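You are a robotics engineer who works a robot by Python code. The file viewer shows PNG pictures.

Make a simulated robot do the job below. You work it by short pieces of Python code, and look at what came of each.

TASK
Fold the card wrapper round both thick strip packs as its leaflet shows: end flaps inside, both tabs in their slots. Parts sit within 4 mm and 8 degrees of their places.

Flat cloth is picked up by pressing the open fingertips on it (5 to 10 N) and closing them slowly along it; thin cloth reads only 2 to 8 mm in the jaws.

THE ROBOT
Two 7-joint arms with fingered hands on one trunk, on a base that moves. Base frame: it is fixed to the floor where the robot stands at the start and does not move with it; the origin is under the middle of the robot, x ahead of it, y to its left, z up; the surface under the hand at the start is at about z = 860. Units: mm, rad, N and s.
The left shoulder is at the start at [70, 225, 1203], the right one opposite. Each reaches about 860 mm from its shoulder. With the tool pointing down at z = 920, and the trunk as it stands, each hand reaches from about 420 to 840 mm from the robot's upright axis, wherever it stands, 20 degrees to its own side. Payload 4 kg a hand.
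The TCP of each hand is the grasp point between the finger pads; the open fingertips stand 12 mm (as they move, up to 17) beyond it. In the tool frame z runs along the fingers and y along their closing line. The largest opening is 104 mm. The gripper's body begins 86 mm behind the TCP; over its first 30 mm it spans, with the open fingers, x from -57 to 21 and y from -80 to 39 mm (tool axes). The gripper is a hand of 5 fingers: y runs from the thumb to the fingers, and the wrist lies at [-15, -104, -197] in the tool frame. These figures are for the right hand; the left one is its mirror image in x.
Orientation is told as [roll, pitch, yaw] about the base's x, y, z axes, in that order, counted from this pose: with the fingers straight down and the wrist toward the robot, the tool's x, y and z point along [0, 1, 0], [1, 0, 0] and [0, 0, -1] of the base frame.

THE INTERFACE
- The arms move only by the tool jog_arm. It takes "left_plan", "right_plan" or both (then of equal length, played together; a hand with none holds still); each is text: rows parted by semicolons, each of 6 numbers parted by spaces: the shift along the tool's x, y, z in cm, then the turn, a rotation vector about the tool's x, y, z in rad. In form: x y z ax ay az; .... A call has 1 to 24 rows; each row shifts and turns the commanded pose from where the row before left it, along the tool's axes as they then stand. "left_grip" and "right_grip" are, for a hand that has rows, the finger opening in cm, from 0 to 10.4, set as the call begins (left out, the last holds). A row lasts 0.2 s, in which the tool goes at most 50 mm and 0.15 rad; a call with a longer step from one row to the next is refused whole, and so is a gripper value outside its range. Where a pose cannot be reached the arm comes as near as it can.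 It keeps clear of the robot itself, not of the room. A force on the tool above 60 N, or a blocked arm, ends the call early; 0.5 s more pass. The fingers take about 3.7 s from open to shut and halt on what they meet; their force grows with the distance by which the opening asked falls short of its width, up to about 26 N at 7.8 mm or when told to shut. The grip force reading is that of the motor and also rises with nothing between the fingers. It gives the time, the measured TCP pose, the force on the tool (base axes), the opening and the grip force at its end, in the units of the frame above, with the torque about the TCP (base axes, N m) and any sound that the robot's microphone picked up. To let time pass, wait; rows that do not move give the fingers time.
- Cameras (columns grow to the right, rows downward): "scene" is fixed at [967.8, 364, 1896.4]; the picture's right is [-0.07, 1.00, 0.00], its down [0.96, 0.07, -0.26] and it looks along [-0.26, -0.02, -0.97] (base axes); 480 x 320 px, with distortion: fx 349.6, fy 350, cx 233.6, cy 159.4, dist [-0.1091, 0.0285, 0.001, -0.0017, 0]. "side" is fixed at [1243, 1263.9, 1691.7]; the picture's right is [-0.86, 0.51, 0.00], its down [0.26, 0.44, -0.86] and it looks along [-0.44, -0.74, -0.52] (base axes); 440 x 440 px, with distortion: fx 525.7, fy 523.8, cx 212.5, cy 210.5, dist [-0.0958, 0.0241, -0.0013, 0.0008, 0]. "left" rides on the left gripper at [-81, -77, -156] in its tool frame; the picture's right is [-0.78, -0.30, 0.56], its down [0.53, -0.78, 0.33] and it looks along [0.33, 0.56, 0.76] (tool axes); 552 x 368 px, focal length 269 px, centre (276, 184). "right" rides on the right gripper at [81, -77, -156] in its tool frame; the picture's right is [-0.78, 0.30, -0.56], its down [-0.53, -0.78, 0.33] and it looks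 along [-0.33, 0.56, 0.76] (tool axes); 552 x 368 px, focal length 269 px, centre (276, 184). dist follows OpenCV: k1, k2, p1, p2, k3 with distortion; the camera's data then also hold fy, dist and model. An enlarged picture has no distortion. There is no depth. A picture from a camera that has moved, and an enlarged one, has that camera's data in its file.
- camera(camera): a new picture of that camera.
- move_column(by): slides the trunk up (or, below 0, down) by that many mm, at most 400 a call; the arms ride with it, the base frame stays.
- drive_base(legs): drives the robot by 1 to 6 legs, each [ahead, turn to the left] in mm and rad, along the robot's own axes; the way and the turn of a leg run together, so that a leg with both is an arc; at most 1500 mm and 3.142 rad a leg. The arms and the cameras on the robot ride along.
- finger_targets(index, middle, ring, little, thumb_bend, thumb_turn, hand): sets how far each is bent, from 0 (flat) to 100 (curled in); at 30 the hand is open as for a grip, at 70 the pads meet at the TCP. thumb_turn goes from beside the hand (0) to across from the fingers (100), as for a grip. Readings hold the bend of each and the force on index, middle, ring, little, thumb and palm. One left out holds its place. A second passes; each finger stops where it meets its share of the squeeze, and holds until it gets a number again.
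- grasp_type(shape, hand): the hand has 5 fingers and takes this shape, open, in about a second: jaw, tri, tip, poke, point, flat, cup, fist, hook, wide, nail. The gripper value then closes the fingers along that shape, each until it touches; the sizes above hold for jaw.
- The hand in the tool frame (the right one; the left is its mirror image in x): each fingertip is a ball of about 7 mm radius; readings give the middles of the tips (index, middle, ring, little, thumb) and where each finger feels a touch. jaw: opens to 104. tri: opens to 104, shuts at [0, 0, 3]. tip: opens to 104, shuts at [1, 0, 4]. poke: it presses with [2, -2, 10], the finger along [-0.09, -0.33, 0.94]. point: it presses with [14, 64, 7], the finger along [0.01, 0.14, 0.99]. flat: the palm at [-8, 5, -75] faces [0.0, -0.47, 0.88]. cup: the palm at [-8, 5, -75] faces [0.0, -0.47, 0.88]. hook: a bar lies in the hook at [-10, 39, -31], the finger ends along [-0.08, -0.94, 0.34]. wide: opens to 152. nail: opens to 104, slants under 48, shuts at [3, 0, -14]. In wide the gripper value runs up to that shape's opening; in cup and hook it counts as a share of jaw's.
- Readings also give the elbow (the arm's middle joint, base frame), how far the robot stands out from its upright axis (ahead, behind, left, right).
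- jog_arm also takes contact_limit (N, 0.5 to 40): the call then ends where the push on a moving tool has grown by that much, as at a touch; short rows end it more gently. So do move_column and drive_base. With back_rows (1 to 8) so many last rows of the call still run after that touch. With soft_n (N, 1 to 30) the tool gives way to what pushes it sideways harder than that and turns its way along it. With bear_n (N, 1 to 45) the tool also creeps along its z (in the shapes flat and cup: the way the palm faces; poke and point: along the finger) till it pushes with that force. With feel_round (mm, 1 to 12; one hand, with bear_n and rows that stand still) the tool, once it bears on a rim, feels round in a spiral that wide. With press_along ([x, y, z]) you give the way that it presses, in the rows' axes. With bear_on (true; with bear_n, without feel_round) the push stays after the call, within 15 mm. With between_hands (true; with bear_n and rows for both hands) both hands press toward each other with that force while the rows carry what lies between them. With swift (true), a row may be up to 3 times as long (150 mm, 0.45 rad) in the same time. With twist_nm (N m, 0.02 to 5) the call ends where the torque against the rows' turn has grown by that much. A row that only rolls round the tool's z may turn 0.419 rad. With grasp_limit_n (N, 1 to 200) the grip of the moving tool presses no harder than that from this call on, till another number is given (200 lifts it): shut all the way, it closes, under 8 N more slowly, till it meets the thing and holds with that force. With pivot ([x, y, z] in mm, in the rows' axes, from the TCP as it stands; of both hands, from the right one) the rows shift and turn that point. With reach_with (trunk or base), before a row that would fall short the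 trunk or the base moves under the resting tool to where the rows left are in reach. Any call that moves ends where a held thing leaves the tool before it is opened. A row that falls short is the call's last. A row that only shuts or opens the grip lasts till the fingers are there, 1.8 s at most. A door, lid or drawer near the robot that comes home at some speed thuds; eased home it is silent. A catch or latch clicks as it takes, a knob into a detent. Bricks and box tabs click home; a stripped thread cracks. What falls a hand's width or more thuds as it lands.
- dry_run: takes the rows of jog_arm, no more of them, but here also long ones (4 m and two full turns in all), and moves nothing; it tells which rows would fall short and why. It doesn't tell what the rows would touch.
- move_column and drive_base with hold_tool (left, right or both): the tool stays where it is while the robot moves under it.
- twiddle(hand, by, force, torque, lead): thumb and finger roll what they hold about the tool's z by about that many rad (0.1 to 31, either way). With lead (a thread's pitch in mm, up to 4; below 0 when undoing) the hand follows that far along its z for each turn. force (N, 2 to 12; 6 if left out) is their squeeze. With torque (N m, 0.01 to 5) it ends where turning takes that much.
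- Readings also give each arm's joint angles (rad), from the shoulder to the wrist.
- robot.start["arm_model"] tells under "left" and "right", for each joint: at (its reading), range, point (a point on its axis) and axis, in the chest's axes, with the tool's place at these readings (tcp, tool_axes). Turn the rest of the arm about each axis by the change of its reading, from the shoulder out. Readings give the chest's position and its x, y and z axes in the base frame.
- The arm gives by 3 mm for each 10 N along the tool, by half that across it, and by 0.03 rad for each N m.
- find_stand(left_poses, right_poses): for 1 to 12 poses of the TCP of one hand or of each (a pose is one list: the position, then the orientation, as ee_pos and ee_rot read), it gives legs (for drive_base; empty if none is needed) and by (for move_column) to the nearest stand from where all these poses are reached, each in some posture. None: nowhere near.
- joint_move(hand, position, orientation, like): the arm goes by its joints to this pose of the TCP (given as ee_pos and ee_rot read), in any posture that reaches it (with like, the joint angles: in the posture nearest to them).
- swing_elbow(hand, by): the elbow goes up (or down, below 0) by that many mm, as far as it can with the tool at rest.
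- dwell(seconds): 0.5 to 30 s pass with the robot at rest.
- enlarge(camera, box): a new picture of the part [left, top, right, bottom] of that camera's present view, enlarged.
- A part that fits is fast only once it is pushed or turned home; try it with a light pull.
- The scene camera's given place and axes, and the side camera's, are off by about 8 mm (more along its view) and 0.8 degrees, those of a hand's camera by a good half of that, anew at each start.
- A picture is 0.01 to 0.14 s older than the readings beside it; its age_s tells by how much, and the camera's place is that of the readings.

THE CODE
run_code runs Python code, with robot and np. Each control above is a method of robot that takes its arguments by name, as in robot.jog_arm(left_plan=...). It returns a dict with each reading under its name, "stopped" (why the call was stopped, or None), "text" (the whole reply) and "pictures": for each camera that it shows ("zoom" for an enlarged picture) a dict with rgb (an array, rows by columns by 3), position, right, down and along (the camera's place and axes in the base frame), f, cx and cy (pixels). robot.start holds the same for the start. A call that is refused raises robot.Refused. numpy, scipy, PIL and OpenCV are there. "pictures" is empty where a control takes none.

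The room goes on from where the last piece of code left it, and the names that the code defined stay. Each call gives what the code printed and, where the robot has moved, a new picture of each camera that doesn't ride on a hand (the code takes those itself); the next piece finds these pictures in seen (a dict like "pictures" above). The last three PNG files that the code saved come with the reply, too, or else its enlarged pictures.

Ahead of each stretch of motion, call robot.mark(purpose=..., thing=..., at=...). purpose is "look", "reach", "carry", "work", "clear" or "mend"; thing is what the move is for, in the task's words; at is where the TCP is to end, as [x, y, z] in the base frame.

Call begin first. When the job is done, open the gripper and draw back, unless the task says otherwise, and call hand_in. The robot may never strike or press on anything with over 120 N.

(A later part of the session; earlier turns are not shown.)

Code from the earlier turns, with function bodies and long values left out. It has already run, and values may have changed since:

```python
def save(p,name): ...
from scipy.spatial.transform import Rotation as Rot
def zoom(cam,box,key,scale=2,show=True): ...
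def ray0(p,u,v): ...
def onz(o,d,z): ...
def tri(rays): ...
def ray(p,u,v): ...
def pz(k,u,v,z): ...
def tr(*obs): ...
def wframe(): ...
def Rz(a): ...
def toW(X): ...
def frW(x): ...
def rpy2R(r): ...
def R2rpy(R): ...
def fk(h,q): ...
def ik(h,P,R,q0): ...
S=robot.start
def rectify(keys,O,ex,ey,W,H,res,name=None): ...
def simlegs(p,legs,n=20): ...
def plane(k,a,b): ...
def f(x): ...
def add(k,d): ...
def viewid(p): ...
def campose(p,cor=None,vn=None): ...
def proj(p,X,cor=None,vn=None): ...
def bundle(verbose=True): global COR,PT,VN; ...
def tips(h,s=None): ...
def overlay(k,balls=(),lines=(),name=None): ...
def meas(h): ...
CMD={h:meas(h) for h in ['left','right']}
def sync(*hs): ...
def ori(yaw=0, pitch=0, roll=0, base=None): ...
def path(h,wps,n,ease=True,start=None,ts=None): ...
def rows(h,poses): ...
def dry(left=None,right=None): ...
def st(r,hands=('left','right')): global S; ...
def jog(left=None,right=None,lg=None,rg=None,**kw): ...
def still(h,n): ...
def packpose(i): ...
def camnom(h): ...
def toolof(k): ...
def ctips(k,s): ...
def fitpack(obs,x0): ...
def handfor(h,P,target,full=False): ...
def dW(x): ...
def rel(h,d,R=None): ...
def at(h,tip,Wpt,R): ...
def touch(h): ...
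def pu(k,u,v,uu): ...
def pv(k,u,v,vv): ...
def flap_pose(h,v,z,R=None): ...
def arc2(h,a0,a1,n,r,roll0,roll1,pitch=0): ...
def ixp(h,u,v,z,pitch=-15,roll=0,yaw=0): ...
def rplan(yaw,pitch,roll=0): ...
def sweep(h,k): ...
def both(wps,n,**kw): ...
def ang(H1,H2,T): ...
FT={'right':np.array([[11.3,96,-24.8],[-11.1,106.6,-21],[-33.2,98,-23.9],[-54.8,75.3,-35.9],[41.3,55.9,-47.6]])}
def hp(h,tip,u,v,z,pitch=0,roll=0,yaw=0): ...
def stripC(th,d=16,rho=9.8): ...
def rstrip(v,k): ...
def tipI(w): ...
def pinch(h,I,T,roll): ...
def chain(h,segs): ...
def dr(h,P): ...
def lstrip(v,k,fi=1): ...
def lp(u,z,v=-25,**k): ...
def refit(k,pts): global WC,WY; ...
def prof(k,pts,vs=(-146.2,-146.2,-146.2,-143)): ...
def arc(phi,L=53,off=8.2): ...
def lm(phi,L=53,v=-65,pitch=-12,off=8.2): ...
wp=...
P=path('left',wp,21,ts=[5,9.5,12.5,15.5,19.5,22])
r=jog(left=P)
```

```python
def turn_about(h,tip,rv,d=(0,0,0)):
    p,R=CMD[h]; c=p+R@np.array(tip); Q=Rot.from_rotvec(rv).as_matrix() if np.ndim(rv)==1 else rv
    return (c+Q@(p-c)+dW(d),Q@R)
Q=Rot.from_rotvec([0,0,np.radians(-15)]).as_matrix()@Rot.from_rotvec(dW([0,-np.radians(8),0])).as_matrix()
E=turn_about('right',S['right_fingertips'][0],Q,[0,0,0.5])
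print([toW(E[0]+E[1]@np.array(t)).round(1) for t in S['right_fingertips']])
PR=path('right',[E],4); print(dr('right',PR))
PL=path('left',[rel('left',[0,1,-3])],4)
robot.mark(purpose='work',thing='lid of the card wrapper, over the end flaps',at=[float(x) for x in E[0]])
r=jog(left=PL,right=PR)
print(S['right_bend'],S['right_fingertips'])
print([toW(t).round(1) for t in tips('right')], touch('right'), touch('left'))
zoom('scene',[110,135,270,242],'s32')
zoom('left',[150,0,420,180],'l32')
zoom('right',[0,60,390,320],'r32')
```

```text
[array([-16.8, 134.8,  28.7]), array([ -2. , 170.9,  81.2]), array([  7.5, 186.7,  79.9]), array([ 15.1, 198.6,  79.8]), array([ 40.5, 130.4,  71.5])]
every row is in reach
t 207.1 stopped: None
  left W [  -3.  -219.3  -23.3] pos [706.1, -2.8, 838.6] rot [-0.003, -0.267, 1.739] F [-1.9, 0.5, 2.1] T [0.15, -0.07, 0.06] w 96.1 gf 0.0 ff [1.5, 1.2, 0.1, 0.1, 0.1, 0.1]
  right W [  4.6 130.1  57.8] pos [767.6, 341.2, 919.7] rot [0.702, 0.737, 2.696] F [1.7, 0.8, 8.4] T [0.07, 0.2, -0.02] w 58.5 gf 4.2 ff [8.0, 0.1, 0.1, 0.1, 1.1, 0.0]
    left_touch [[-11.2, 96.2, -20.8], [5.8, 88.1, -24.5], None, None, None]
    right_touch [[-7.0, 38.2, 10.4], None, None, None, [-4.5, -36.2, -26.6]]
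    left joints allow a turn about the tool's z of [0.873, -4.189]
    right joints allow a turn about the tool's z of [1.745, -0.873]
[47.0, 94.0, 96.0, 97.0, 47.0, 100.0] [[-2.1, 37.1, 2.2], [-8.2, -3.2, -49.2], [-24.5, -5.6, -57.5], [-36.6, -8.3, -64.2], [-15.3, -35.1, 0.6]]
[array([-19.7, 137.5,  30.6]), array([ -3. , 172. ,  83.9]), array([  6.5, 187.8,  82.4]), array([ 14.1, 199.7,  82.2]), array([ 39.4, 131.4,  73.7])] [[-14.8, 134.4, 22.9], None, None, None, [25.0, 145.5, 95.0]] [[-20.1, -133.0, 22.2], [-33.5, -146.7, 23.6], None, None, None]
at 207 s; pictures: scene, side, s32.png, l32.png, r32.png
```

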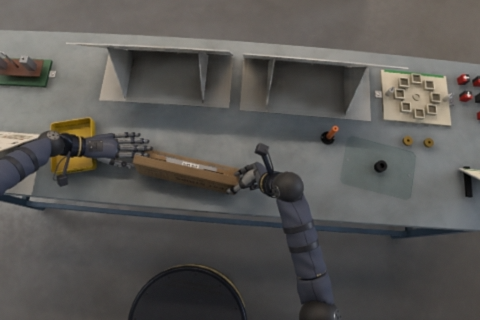

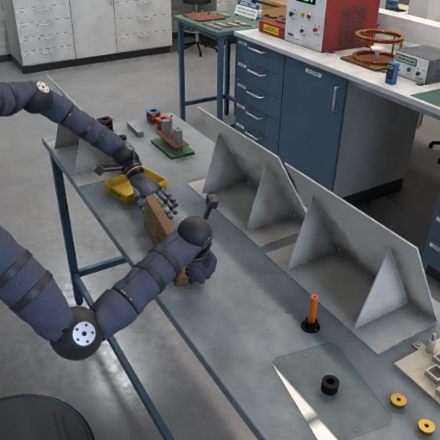

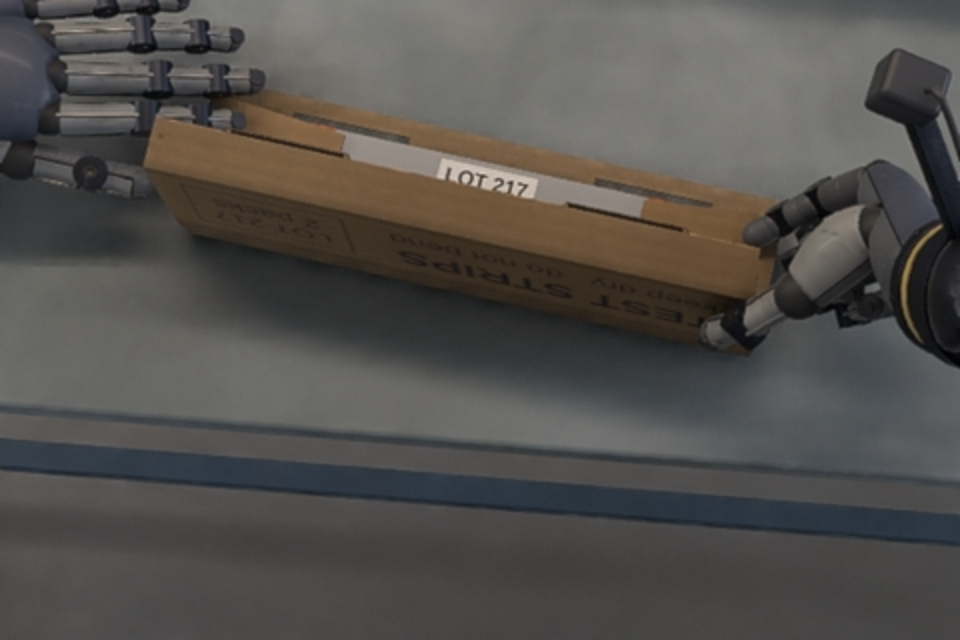

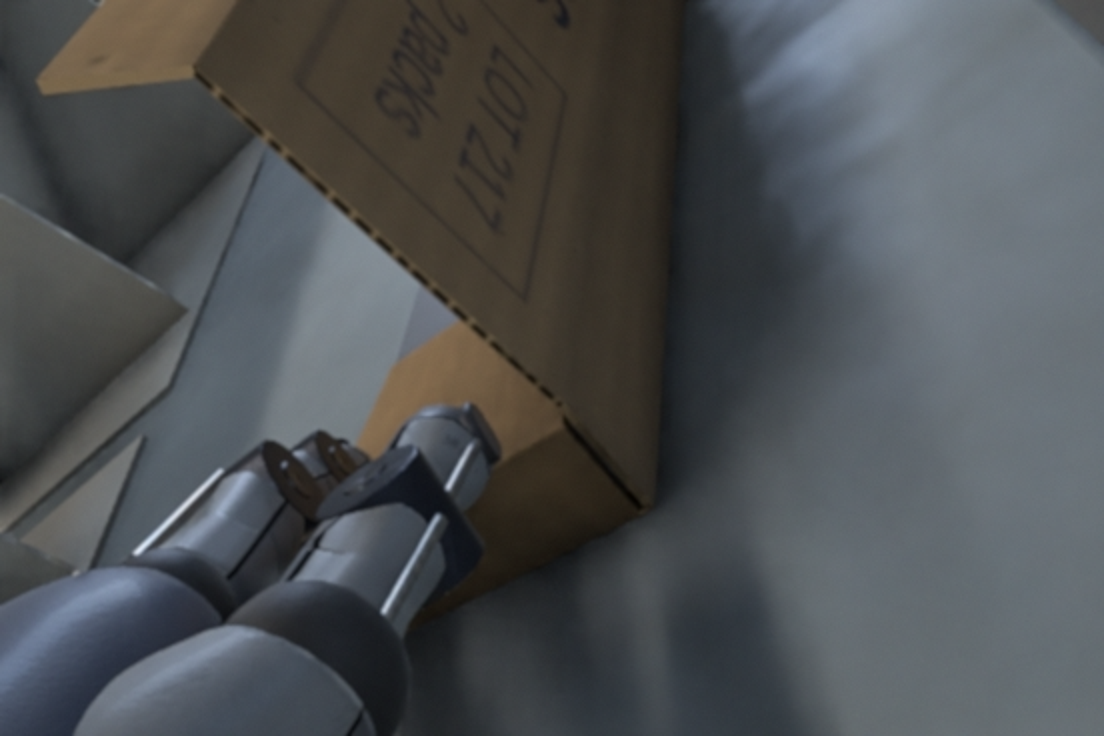

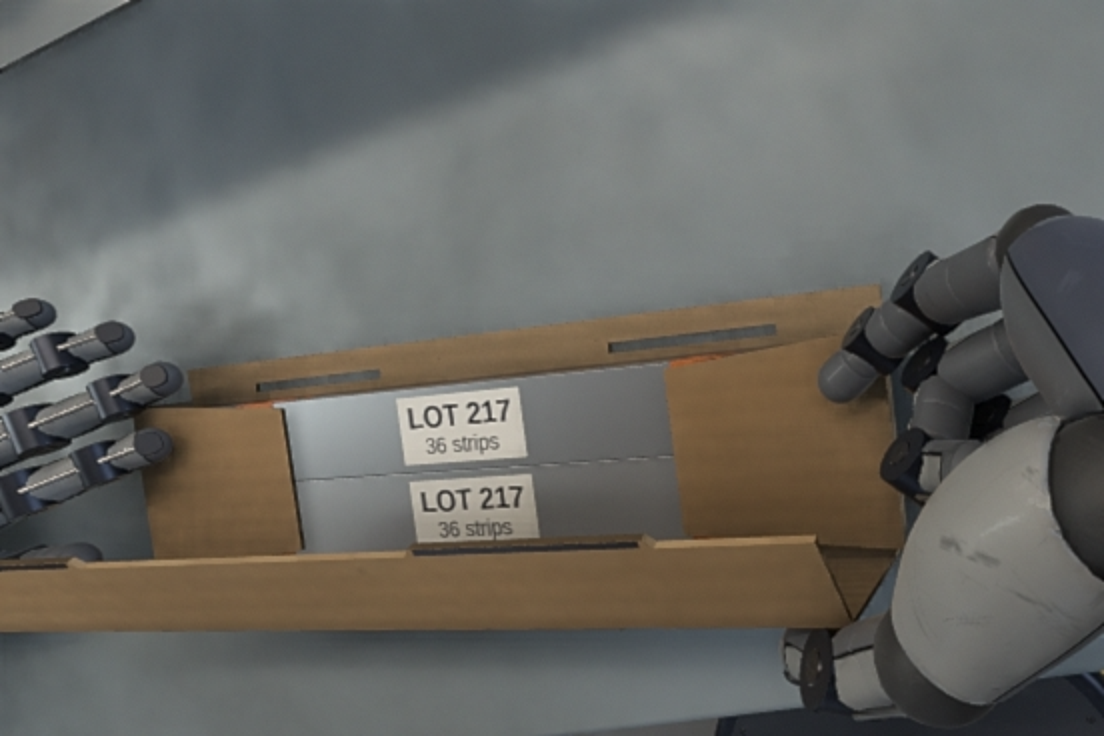

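```python
r=robot.finger_targets(hand='right',thumb_bend=64); st(r,['right'])
print(S['right_bend'],S['right_fingertips'])
print([toW(t).round(1) for t in tips('right')], touch('right'), touch('left'))
zoom('scene',[110,135,270,242],'s33')
zoom('left',[120,0,390,180],'l33')
zoom('right',[0,60,390,320],'r33')
```

```text
t 208.4 stopped: None
  right W [  4.9 129.5  59. ] pos [767.8, 340.6, 920.9] rot [0.702, 0.737, 2.697] F [1.5, 0.8, 7.7] T [0.02, 0.21, 0.03] w 46.0 gf 5.0 ff [7.5, 0.0, 0.1, 0.1, 2.5, 0.0]
    left_mean force [-0.44, 0.12, 2.63]
    left_touch [[-11.5, 95.8, -19.0], None, None, None, None]
    right_mean force [1.76, 0.77, 6.97]
    right_touch [[-5.7, 39.8, 10.7], None, None, None, [-9.1, -17.2, 1.0]]
[46.0, 94.0, 96.0, 97.0, 58.0, 100.0] [[-0.8, 36.7, 4.0], [-8.2, -3.2, -49.2], [-24.5, -5.6, -57.5], [-36.6, -8.3, -64.2], [-11.8, -23.7, 2.5]]
[array([-19.4, 134.7,  31.7]), array([ -2.7, 171.5,  85.1]), array([  6.8, 187.2,  83.6]), array([ 14.3, 199.1,  83.4]), array([ 30. , 129.7,  67.9])] [[-16.4, 133.2, 23.5], None, None, None, [23.2, 130.6, 65.6]] [[-19.3, -132.3, 21.6], None, None, None, None]
at 208 s; pictures: scene, side, s33.png, l33.png, r33.png
```

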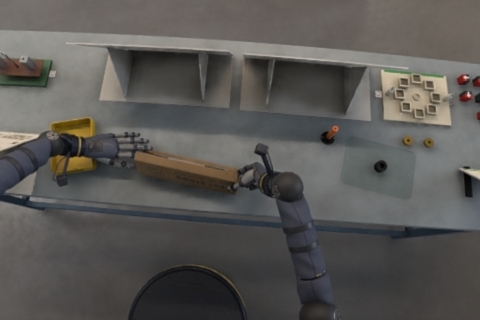

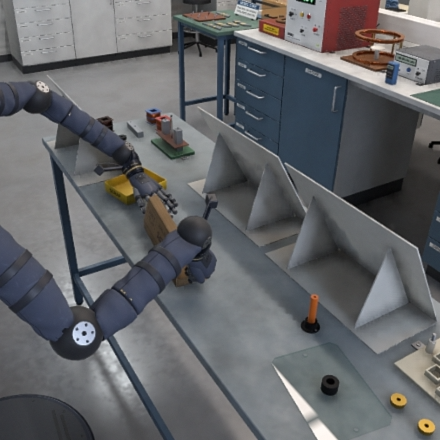

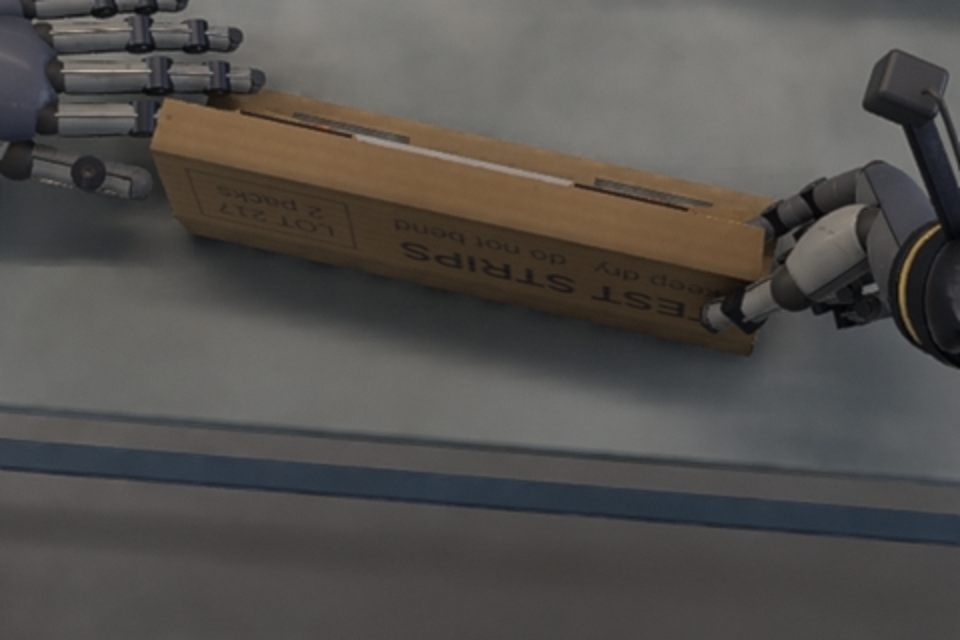

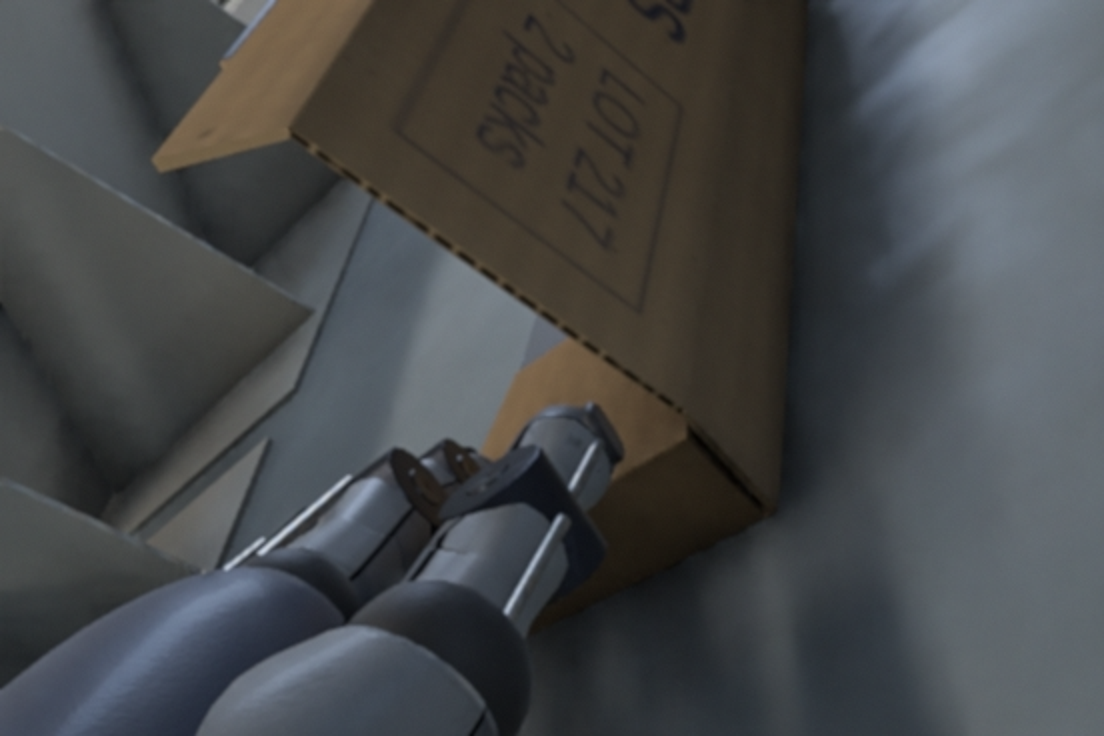

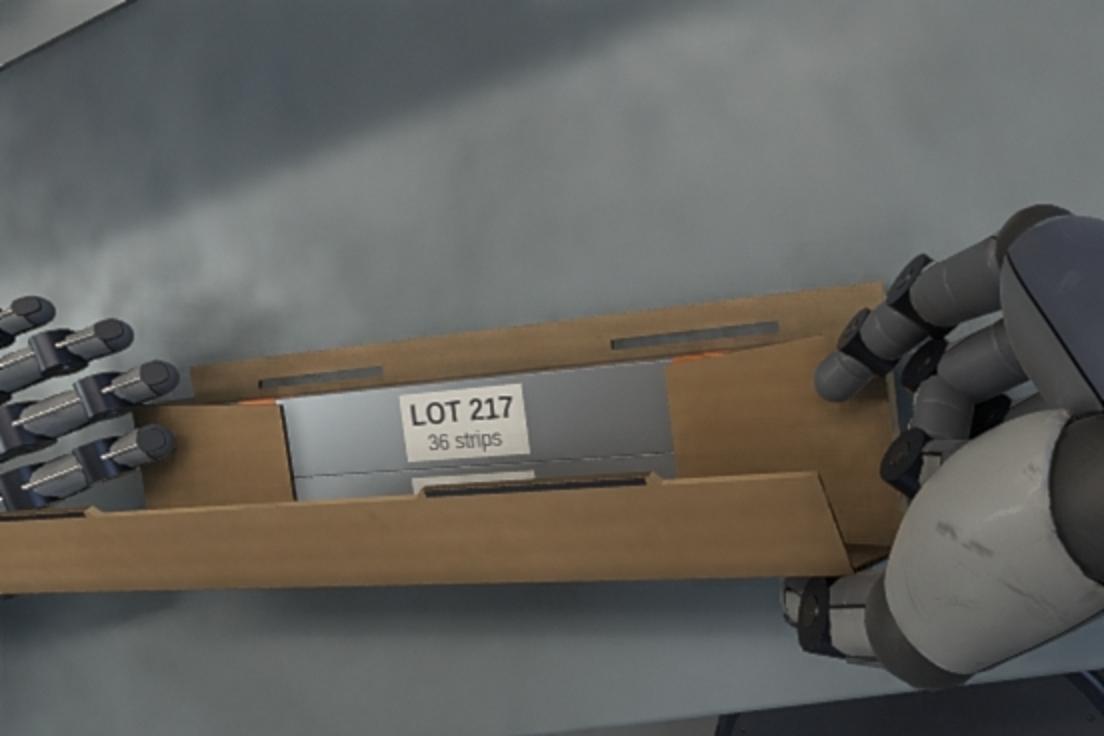

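```python
r=robot.finger_targets(hand='right',thumb_bend=80); st(r,['right'])
print(S['right_bend'],S['right_fingertips'])
print([toW(t).round(1) for t in tips('right')], touch('right'), touch('left'))
import time; time.sleep(2)
zoom('scene',[110,135,270,242],'s34')
zoom('left',[120,0,390,180],'l34')
zoom('right',[0,60,390,320],'r34')
```

```text
t 209.7 stopped: None
  right W [  4.4 129.3  56.9] pos [767.2, 340.5, 918.8] rot [0.695, 0.745, 2.688] F [1.4, 0.9, 5.7] T [0.01, 0.06, 0.0] w 31.6 gf 3.2 ff [2.7, 0.0, 0.0, 0.0, 4.0, 0.0]
    left_mean force [-0.25, -0.55, 3.41]
    left_touch [[-11.7, 94.8, -19.9], None, None, None, None]
    right_mean force [2.05, -0.18, 6.13]
    right_touch [[-7.2, 38.1, 10.3], None, None, None, [-4.9, -5.9, 2.7]]
[48.0, 94.0, 96.0, 97.0, 68.0, 100.0] [[-0.9, 36.6, 2.5], [-8.2, -3.2, -49.2], [-24.5, -5.6, -57.5], [-36.6, -8.3, -64.2], [-7.0, -10.3, 2.6]]
[array([-20. , 135.9,  30.3]), array([ -3.4, 171.2,  83. ]), array([  6.2, 187. ,  81.6]), array([ 13.8, 198.8,  81.6]), array([ 16.9, 129.3,  59.1])] [[-14.6, 134.0, 21.9], None, None, None, [12.5, 128.9, 57.1]] [[-18.8, -132.6, 22.5], None, None, None, None]
at 210 s; pictures: scene, side, s34.png, l34.png, r34.png
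```

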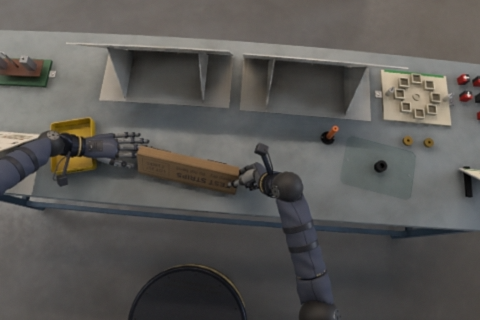

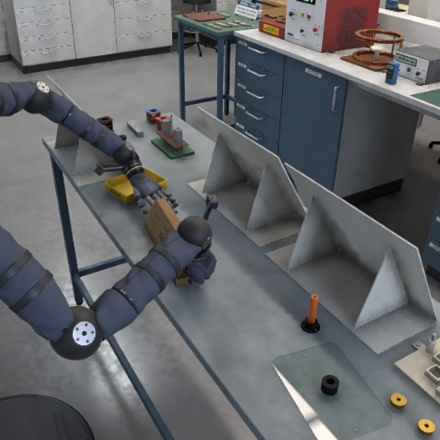

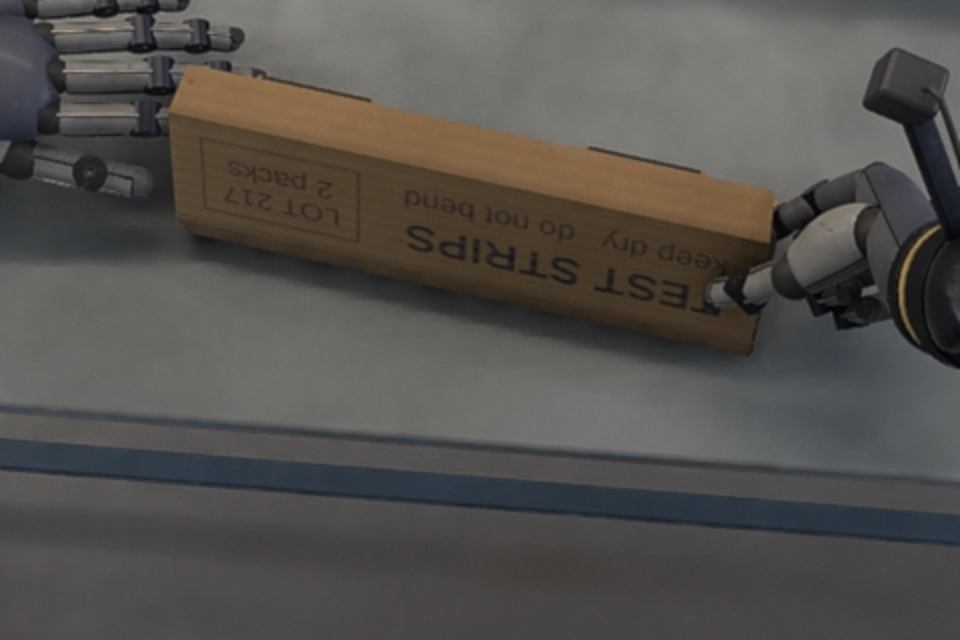

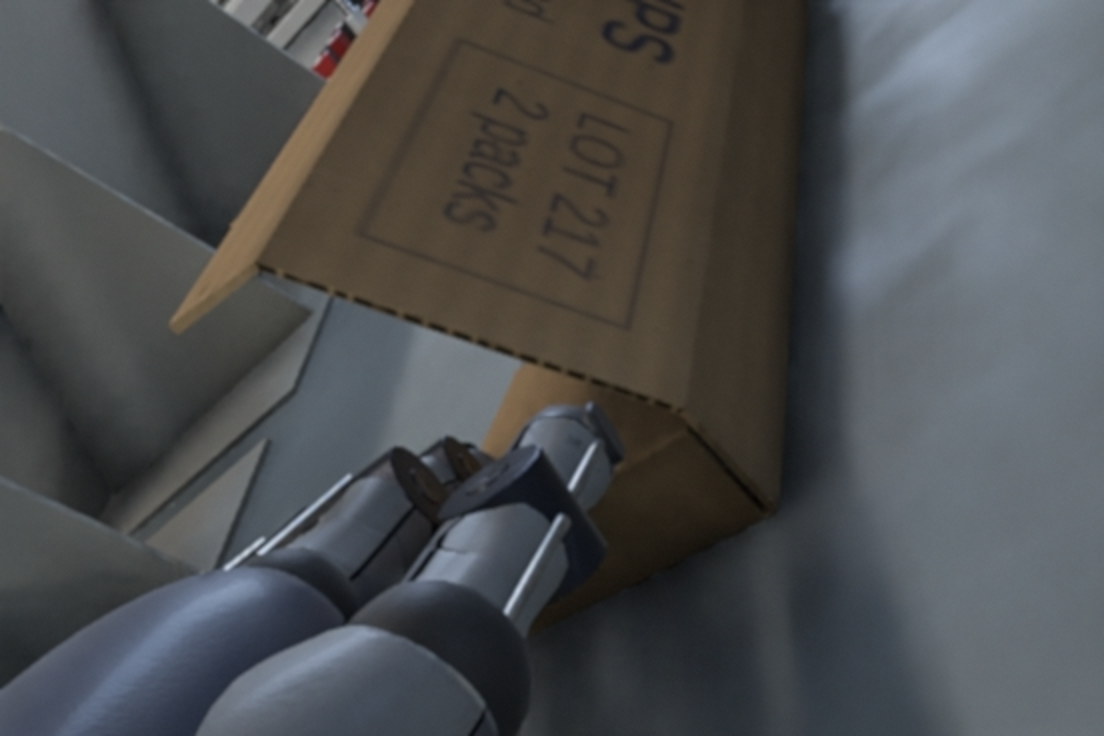

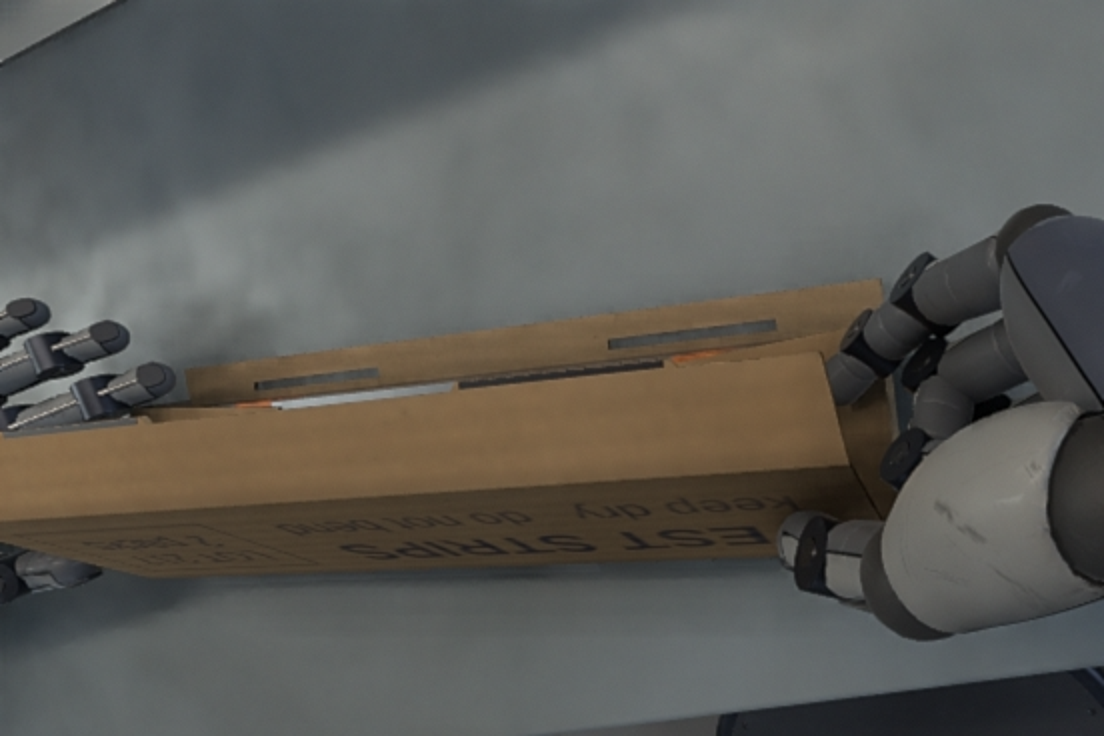

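```python
for px in [(775,512),(685,412),(258,268),(175,330)]: print(pv('l34',*px,-146))
r=robot.finger_targets(hand='right',thumb_bend=90); st(r,['right'])
print(S['right_bend'],S['right_fingertips'])
print([toW(t).round(1) for t in tips('right')], touch('right'), touch('left'))
zoom('scene',[110,135,270,242],'s35')
zoom('left',[120,0,390,180],'l35')
zoom('right',[0,60,390,320],'r35')
```

```text
[  35.  -146.    -0.6]
[  34.1 -146.    25.4]
[  -5.7 -146.    83.4]
[ -26.8 -146.    85. ]
t 210.8 stopped: None
  right W [  5.5 128.   58.7] pos [768.1, 339.0, 920.6] rot [0.697, 0.742, 2.69] F [3.5, -1.8, 8.6] T [0.05, 0.12, 0.04] w 11.5 gf 4.8 ff [7.2, 0.0, 0.0, 0.0, 2.6, 0.1]
    left_mean force [-0.27, -0.13, 3.88]
    left_touch [[-11.0, 94.8, -20.2], None, None, None, None]
    right_mean force [3.28, -0.78, 7.07]
    right_touch [[-6.7, 40.4, 9.9], None, None, None, [0.9, 18.9, -4.7]]
[46.0, 94.0, 96.0, 97.0, 80.0, 100.0] [[-0.8, 37.6, 2.2], [-8.2, -3.2, -49.2], [-24.5, -5.6, -57.5], [-36.6, -8.3, -64.2], [1.2, 12.5, -6.9]]
[array([-19.8, 134.9,  31.7]), array([ -2.2, 169.9,  84.8]), array([  7.4, 185.6,  83.4]), array([ 14.9, 197.5,  83.3]), array([ -6.2, 135.2,  54.7])] [[-15.7, 133.2, 22.6], None, None, None, [-9.9, 135.1, 49.0]] [[-19.1, -132.2, 22.3], None, None, None, None]
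at 211 s; pictures: scene, side, s35.png, l35.png, r35.png
```

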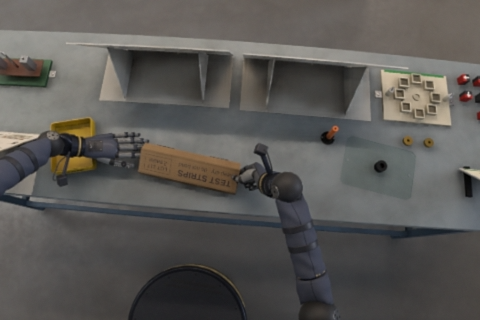

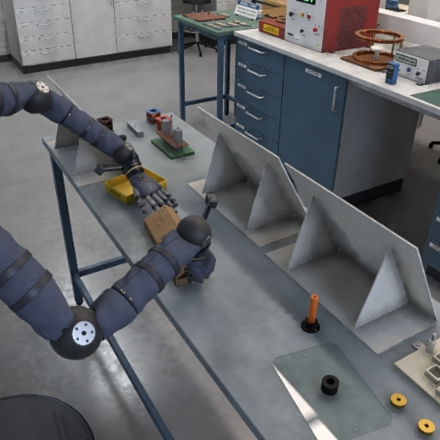

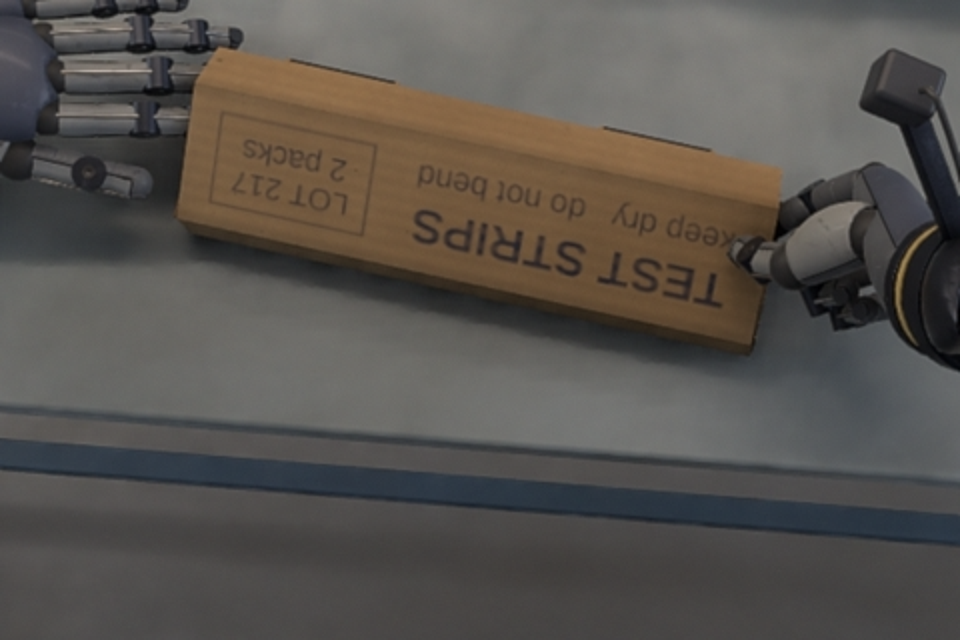

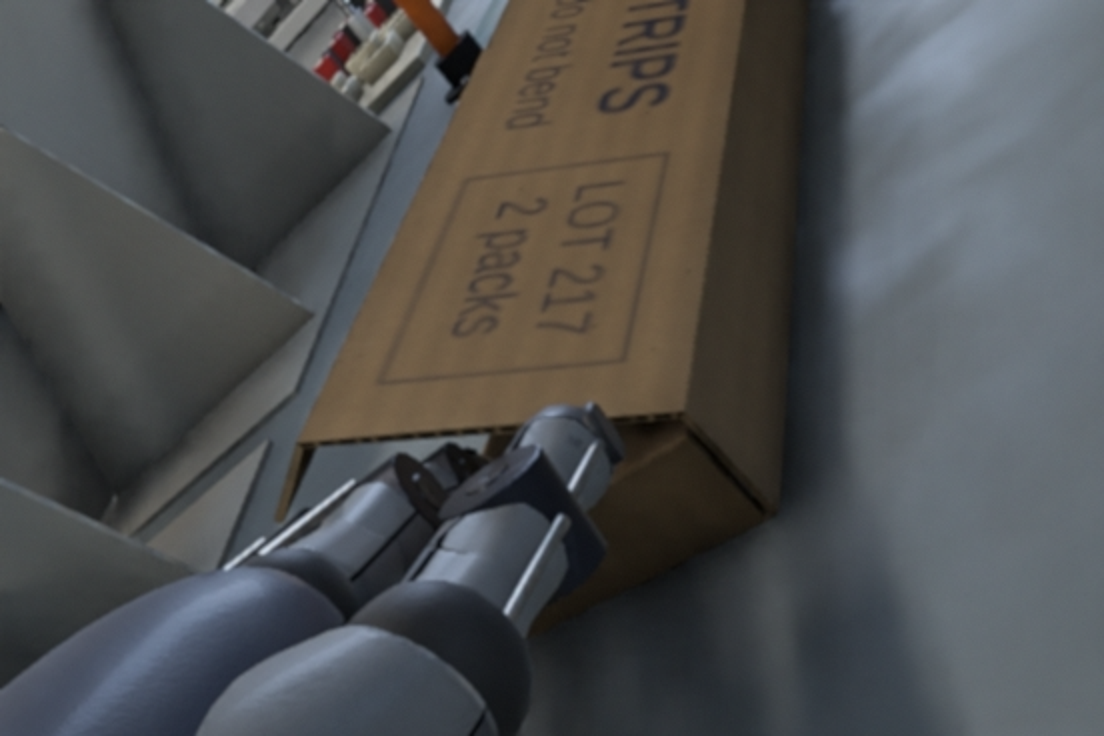

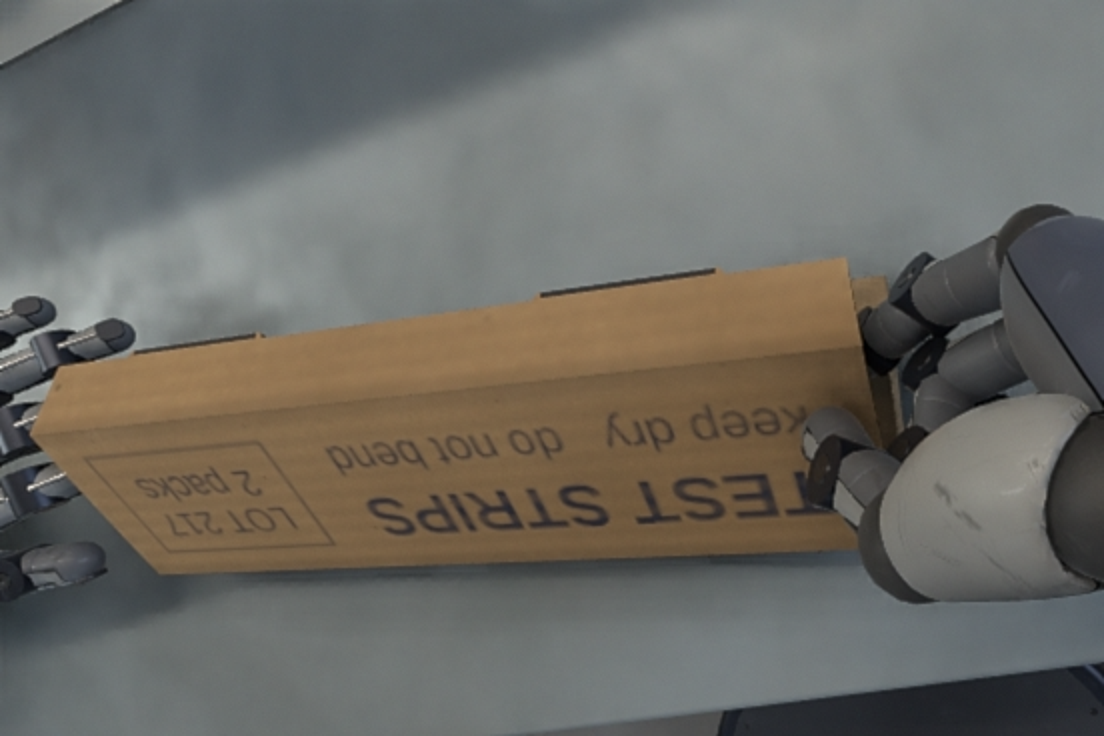

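```python
for px in [(775,512),(685,414),(302,443),(280,520)]: print(pv('l35',*px,-146))
print(toW(pz('r35',886,278,861.9)), S['right_joint angles'])
out1=rel('right',[-2,28,6])
for v in (60,90):
  for yaw in (0,10,20):
    for pitch in (0,):
        up=hp('right',[0,0,0],-6,v+20,75,pitch=pitch+10,roll=-10,yaw=yaw); dn=hp('right',[0,0,0],-6,v,16,pitch=pitch,yaw=yaw)
        P=path('right',[out1,up,dn],18)
        print(v,yaw,pitch,dr('right',P))
```

```text
[  35.4 -146.    -0. ]
[  34.2 -146.    25.7]
[ -26.9 -146.    59. ]
[ -45.9 -146.    49.9]
[-46.3 146.2   0. ] [0.531, 0.478, -0.496, 1.555, -2.14, 1.401, -1.866]
60 0 0 every row is in reach
60 10 0 every row is in reach
60 20 0 every row is in reach
90 0 0 every row is in reach
90 10 0 every row is in reach
90 20 0 every row is in reach
at 211 s; pictures: scene, side
```

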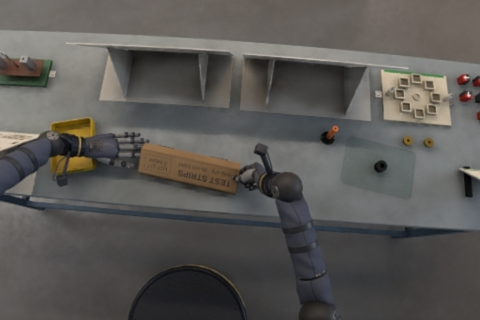

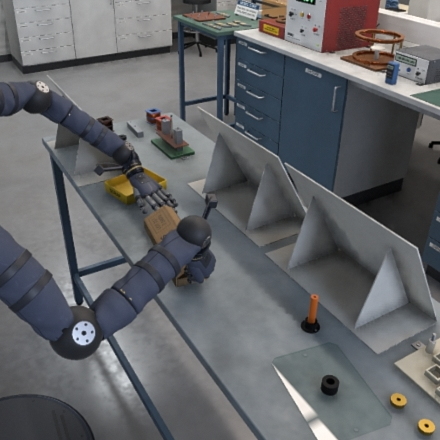

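```python
wp=[ixp('left',-19,136,32,yaw=72),ixp('left',-19,166,40,yaw=70),ixp('left',0,166,76,yaw=58),lp(-4,76,-115,pitch=-15,yaw=44),lp(-5,66,-72,pitch=-15,yaw=35),lp(-8,52,-70,pitch=-15,yaw=35)]
P=path('left',wp,18,ts=[1.5,4.5,8,12,15.5,18])
print(dr('left',P))
for p,R in P: print([toW(p+R@np.array(t)).round(0).tolist() for t in FT['left']])
robot.mark(purpose='work',thing='lid of the card wrapper',at=[float(x) for x in wp[-1][0]])
r=jog(left=P)
print([toW(t).round(1) for t in tips('left')], touch('right'), touch('left'), S['right_finger forces'],S['right_bend'])
zoom('scene',[110,135,270,242],'s36')
zoom('left',[0,0,552,368],'l36')
zoom('right',[0,60,390,320],'r36')
```

```text
every row is in reach
[[-19.0, -132.0, 27.0], [-44.0, -128.0, 26.0], [-62.0, -144.0, 26.0], [-75.0, -174.0, 32.0], [23.0, -165.0, 38.0]]
[[-19.0, -135.0, 31.0], [-44.0, -131.0, 30.0], [-62.0, -146.0, 30.0], [-75.0, -177.0, 36.0], [23.0, -168.0, 42.0]]
[[-19.0, -140.0, 34.0], [-44.0, -136.0, 33.0], [-62.0, -152.0, 33.0], [-75.0, -183.0, 39.0], [23.0, -173.0, 45.0]]
[[-19.0, -152.0, 36.0], [-44.0, -149.0, 35.0], [-62.0, -165.0, 35.0], [-74.0, -195.0, 41.0], [24.0, -185.0, 47.0]]
[[-19.0, -164.0, 38.0], [-44.0, -161.0, 37.0], [-61.0, -177.0, 38.0], [-73.0, -208.0, 44.0], [25.0, -196.0, 50.0]]
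[[-20.0, -166.0, 45.0], [-45.0, -165.0, 44.0], [-62.0, -181.0, 45.0], [-73.0, -213.0, 51.0], [25.0, -196.0, 57.0]]
[[-13.0, -166.0, 62.0], [-38.0, -166.0, 61.0], [-54.0, -184.0, 61.0], [-62.0, -216.0, 67.0], [34.0, -193.0, 73.0]]
[[-2.0, -166.0, 75.0], [-27.0, -168.0, 74.0], [-41.0, -187.0, 75.0], [-47.0, -220.0, 81.0], [47.0, -189.0, 87.0]]
[[7.0, -159.0, 76.0], [-18.0, -163.0, 75.0], [-31.0, -184.0, 76.0], [-34.0, -216.0, 82.0], [57.0, -178.0, 88.0]]
[[15.0, -137.0, 77.0], [-10.0, -143.0, 76.0], [-21.0, -164.0, 76.0], [-21.0, -197.0, 82.0], [66.0, -152.0, 88.0]]
[[19.0, -113.0, 77.0], [-4.0, -120.0, 76.0], [-14.0, -142.0, 77.0], [-12.0, -175.0, 82.0], [72.0, -123.0, 89.0]]
[[20.0, -93.0, 76.0], [-3.0, -102.0, 75.0], [-11.0, -125.0, 76.0], [-7.0, -158.0, 81.0], [73.0, -101.0, 88.0]]
[[20.0, -73.0, 73.0], [-3.0, -83.0, 72.0], [-10.0, -106.0, 72.0], [-4.0, -139.0, 78.0], [73.0, -78.0, 84.0]]
[[18.0, -61.0, 69.0], [-4.0, -73.0, 68.0], [-10.0, -96.0, 68.0], [-2.0, -128.0, 74.0], [72.0, -63.0, 80.0]]
[[17.0, -59.0, 65.0], [-5.0, -71.0, 64.0], [-10.0, -95.0, 64.0], [-2.0, -127.0, 70.0], [71.0, -60.0, 76.0]]
[[16.0, -58.0, 61.0], [-6.0, -70.0, 60.0], [-11.0, -94.0, 60.0], [-3.0, -126.0, 66.0], [70.0, -59.0, 72.0]]
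[[15.0, -58.0, 56.0], [-7.0, -70.0, 55.0], [-12.0, -93.0, 56.0], [-4.0, -125.0, 62.0], [69.0, -59.0, 68.0]]
[[14.0, -58.0, 53.0], [-8.0, -70.0, 52.0], [-13.0, -93.0, 53.0], [-5.0, -125.0, 58.0], [68.0, -59.0, 65.0]]
t 214.7 stopped: None
  left W [  76.9 -118.5    6.3] pos [800.6, 84.5, 868.2] rot [0.009, -0.262, 2.372] F [-0.4, -0.1, -0.1] T [-0.02, 0.01, 0.0] w 0.0 gf 0.1 ff [0.1, 0.0, 0.1, 0.1, 0.0, 0.0]
    right_touch [[-7.0, 38.7, 10.1], None, None, None, [3.3, 32.7, -11.5]]
    left joints allow a turn about the tool's z of [5.236, -2.618]
[array([ 13.4, -58.4,  54. ]), array([ -8.6, -71.1,  52.4]), array([-13.5, -94.7,  54.9]), array([  -6.8, -125.6,   61.4]), array([ 65.7, -60.5,  65.9])] [[-15.0, 134.0, 22.3], None, None, None, [-24.0, 143.0, 43.5]] [] [8.3, 0.1, 0.0, 0.0, 4.0, 0.0] [47.0, 94.0, 96.0, 97.0, 98.0, 95.0]
at 215 s; pictures: scene, side, s36.png, l36.png, r36.png
```

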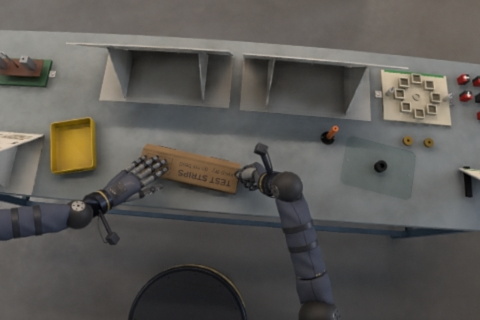

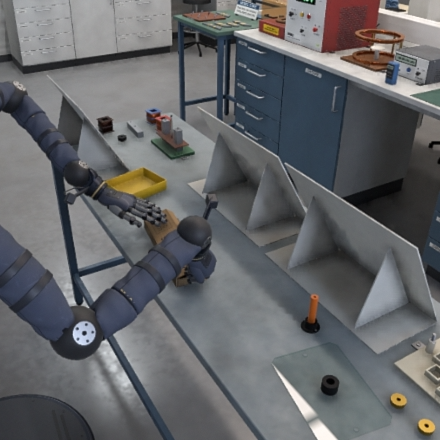

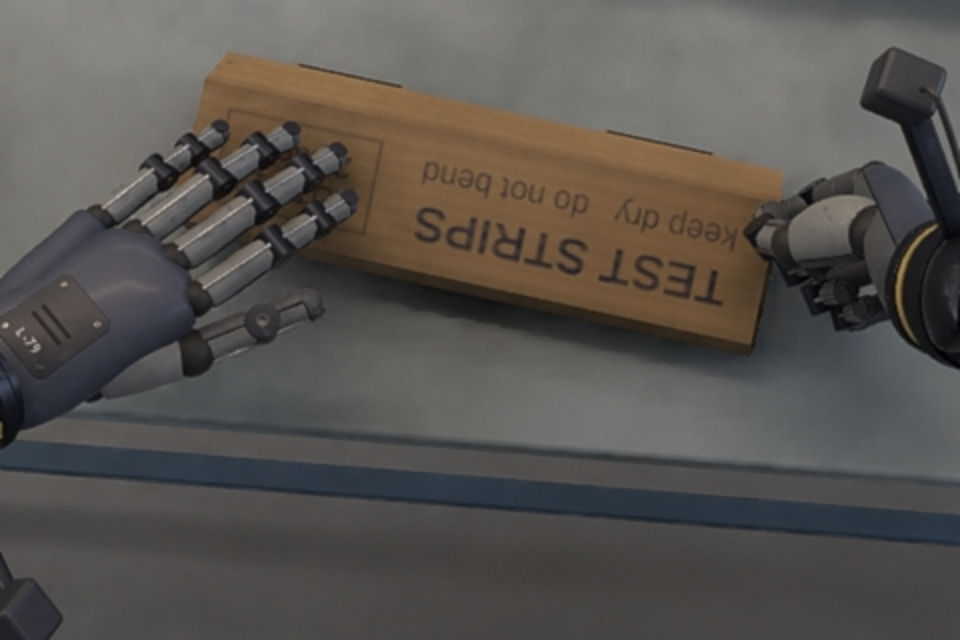

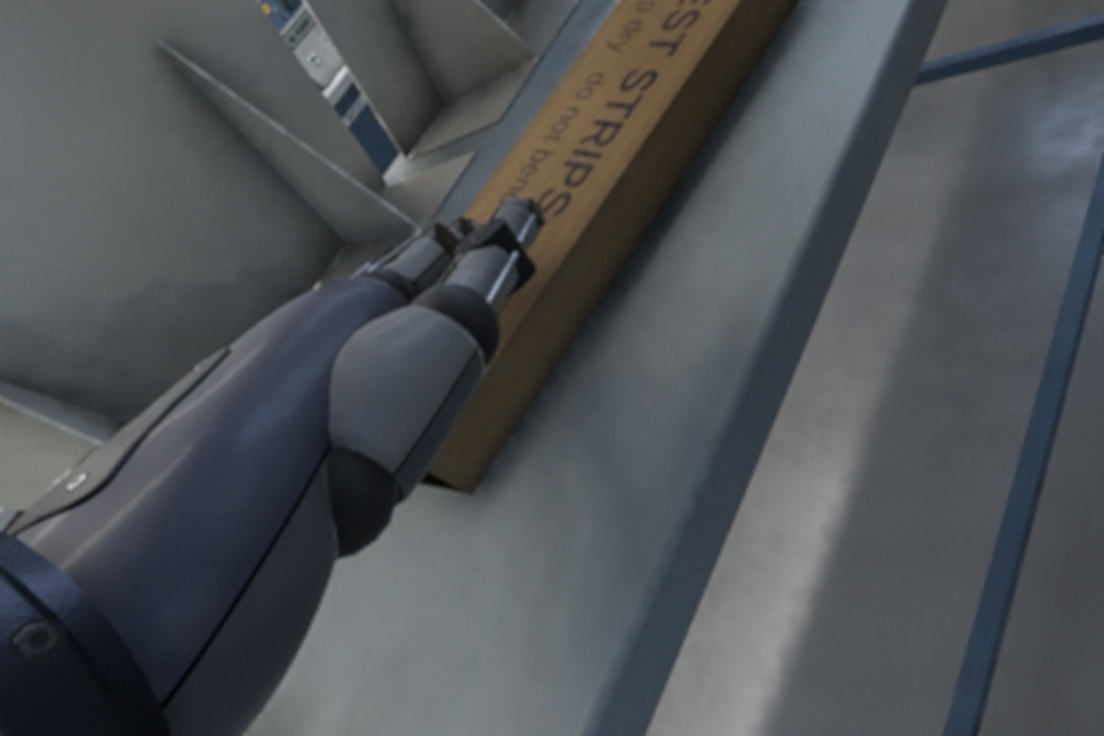

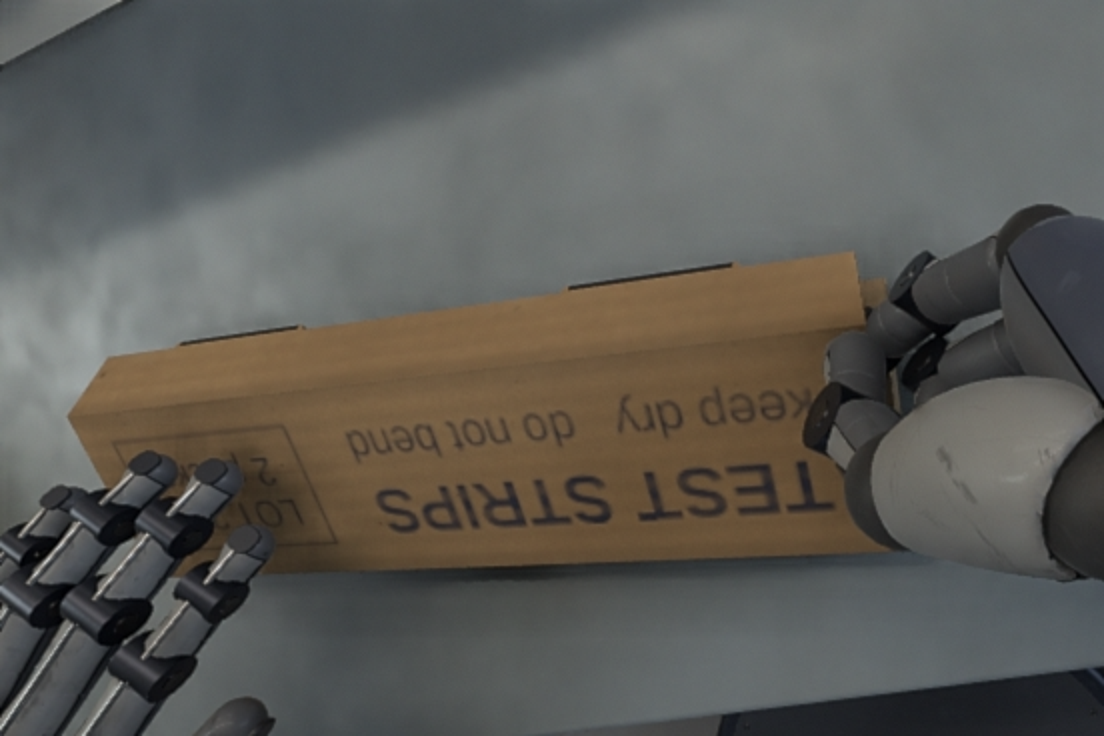

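```python
via=hp('right',[0,0,0],-8,150,85,pitch=18,roll=-18,yaw=8)
robot.mark(purpose='reach',thing='tab strip of the card wrapper',at=[float(x) for x in frW([-8,70,17])])
r=robot.finger_targets(hand='right',thumb_bend=55); st(r)
print(S['right_bend'],[toW(t).round(1) for t in tips('right')], touch('right'), touch('left'))
zoom('right',[0,60,390,320],'r37')
```

```text
t 216.0 stopped: None
  left W [  77.3 -117.9    6.8] pos [801.1, 85.0, 868.7] rot [0.002, -0.266, 2.373] F [0.7, -1.0, 1.0] T [0.07, 0.19, -0.01] w 0.0 gf 0.1 ff [0.1, 0.7, 0.8, 0.0, 0.0, 0.1]
  right W [  4.3 128.5  58.7] pos [767.0, 339.7, 920.6] rot [0.699, 0.743, 2.69] F [0.1, -0.8, 8.5] T [0.06, 0.13, 0.05] w 63.3 gf 4.6 ff [8.7, 0.1, 0.0, 0.0, 0.0, 0.0]
    left_mean force [0.31, 0.01, 0.46]
    left_touch [None, [13.0, 107.2, -13.6], [33.7, 99.0, -19.4], None, None]
    right_mean force [1.69, -0.29, 6.17]
    right_touch [[-5.2, 39.0, 9.8], None, None, None, None]
[46.0, 94.0, 96.0, 97.0, 42.0, 99.0] [array([-21.1, 134.7,  31.3]), array([ -3.3, 170.5,  84.7]), array([  6.2, 186.2,  83.3]), array([ 13.3, 196.9,  83.2]), array([ 32.1, 115.3,  84.3])] [[-16.9, 132.5, 24.3], None, None, None, None] [None, [-11.8, -71.0, 48.1], [-16.0, -93.4, 51.6], None, None]
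at 216 s; pictures: scene, side, r37.png
```

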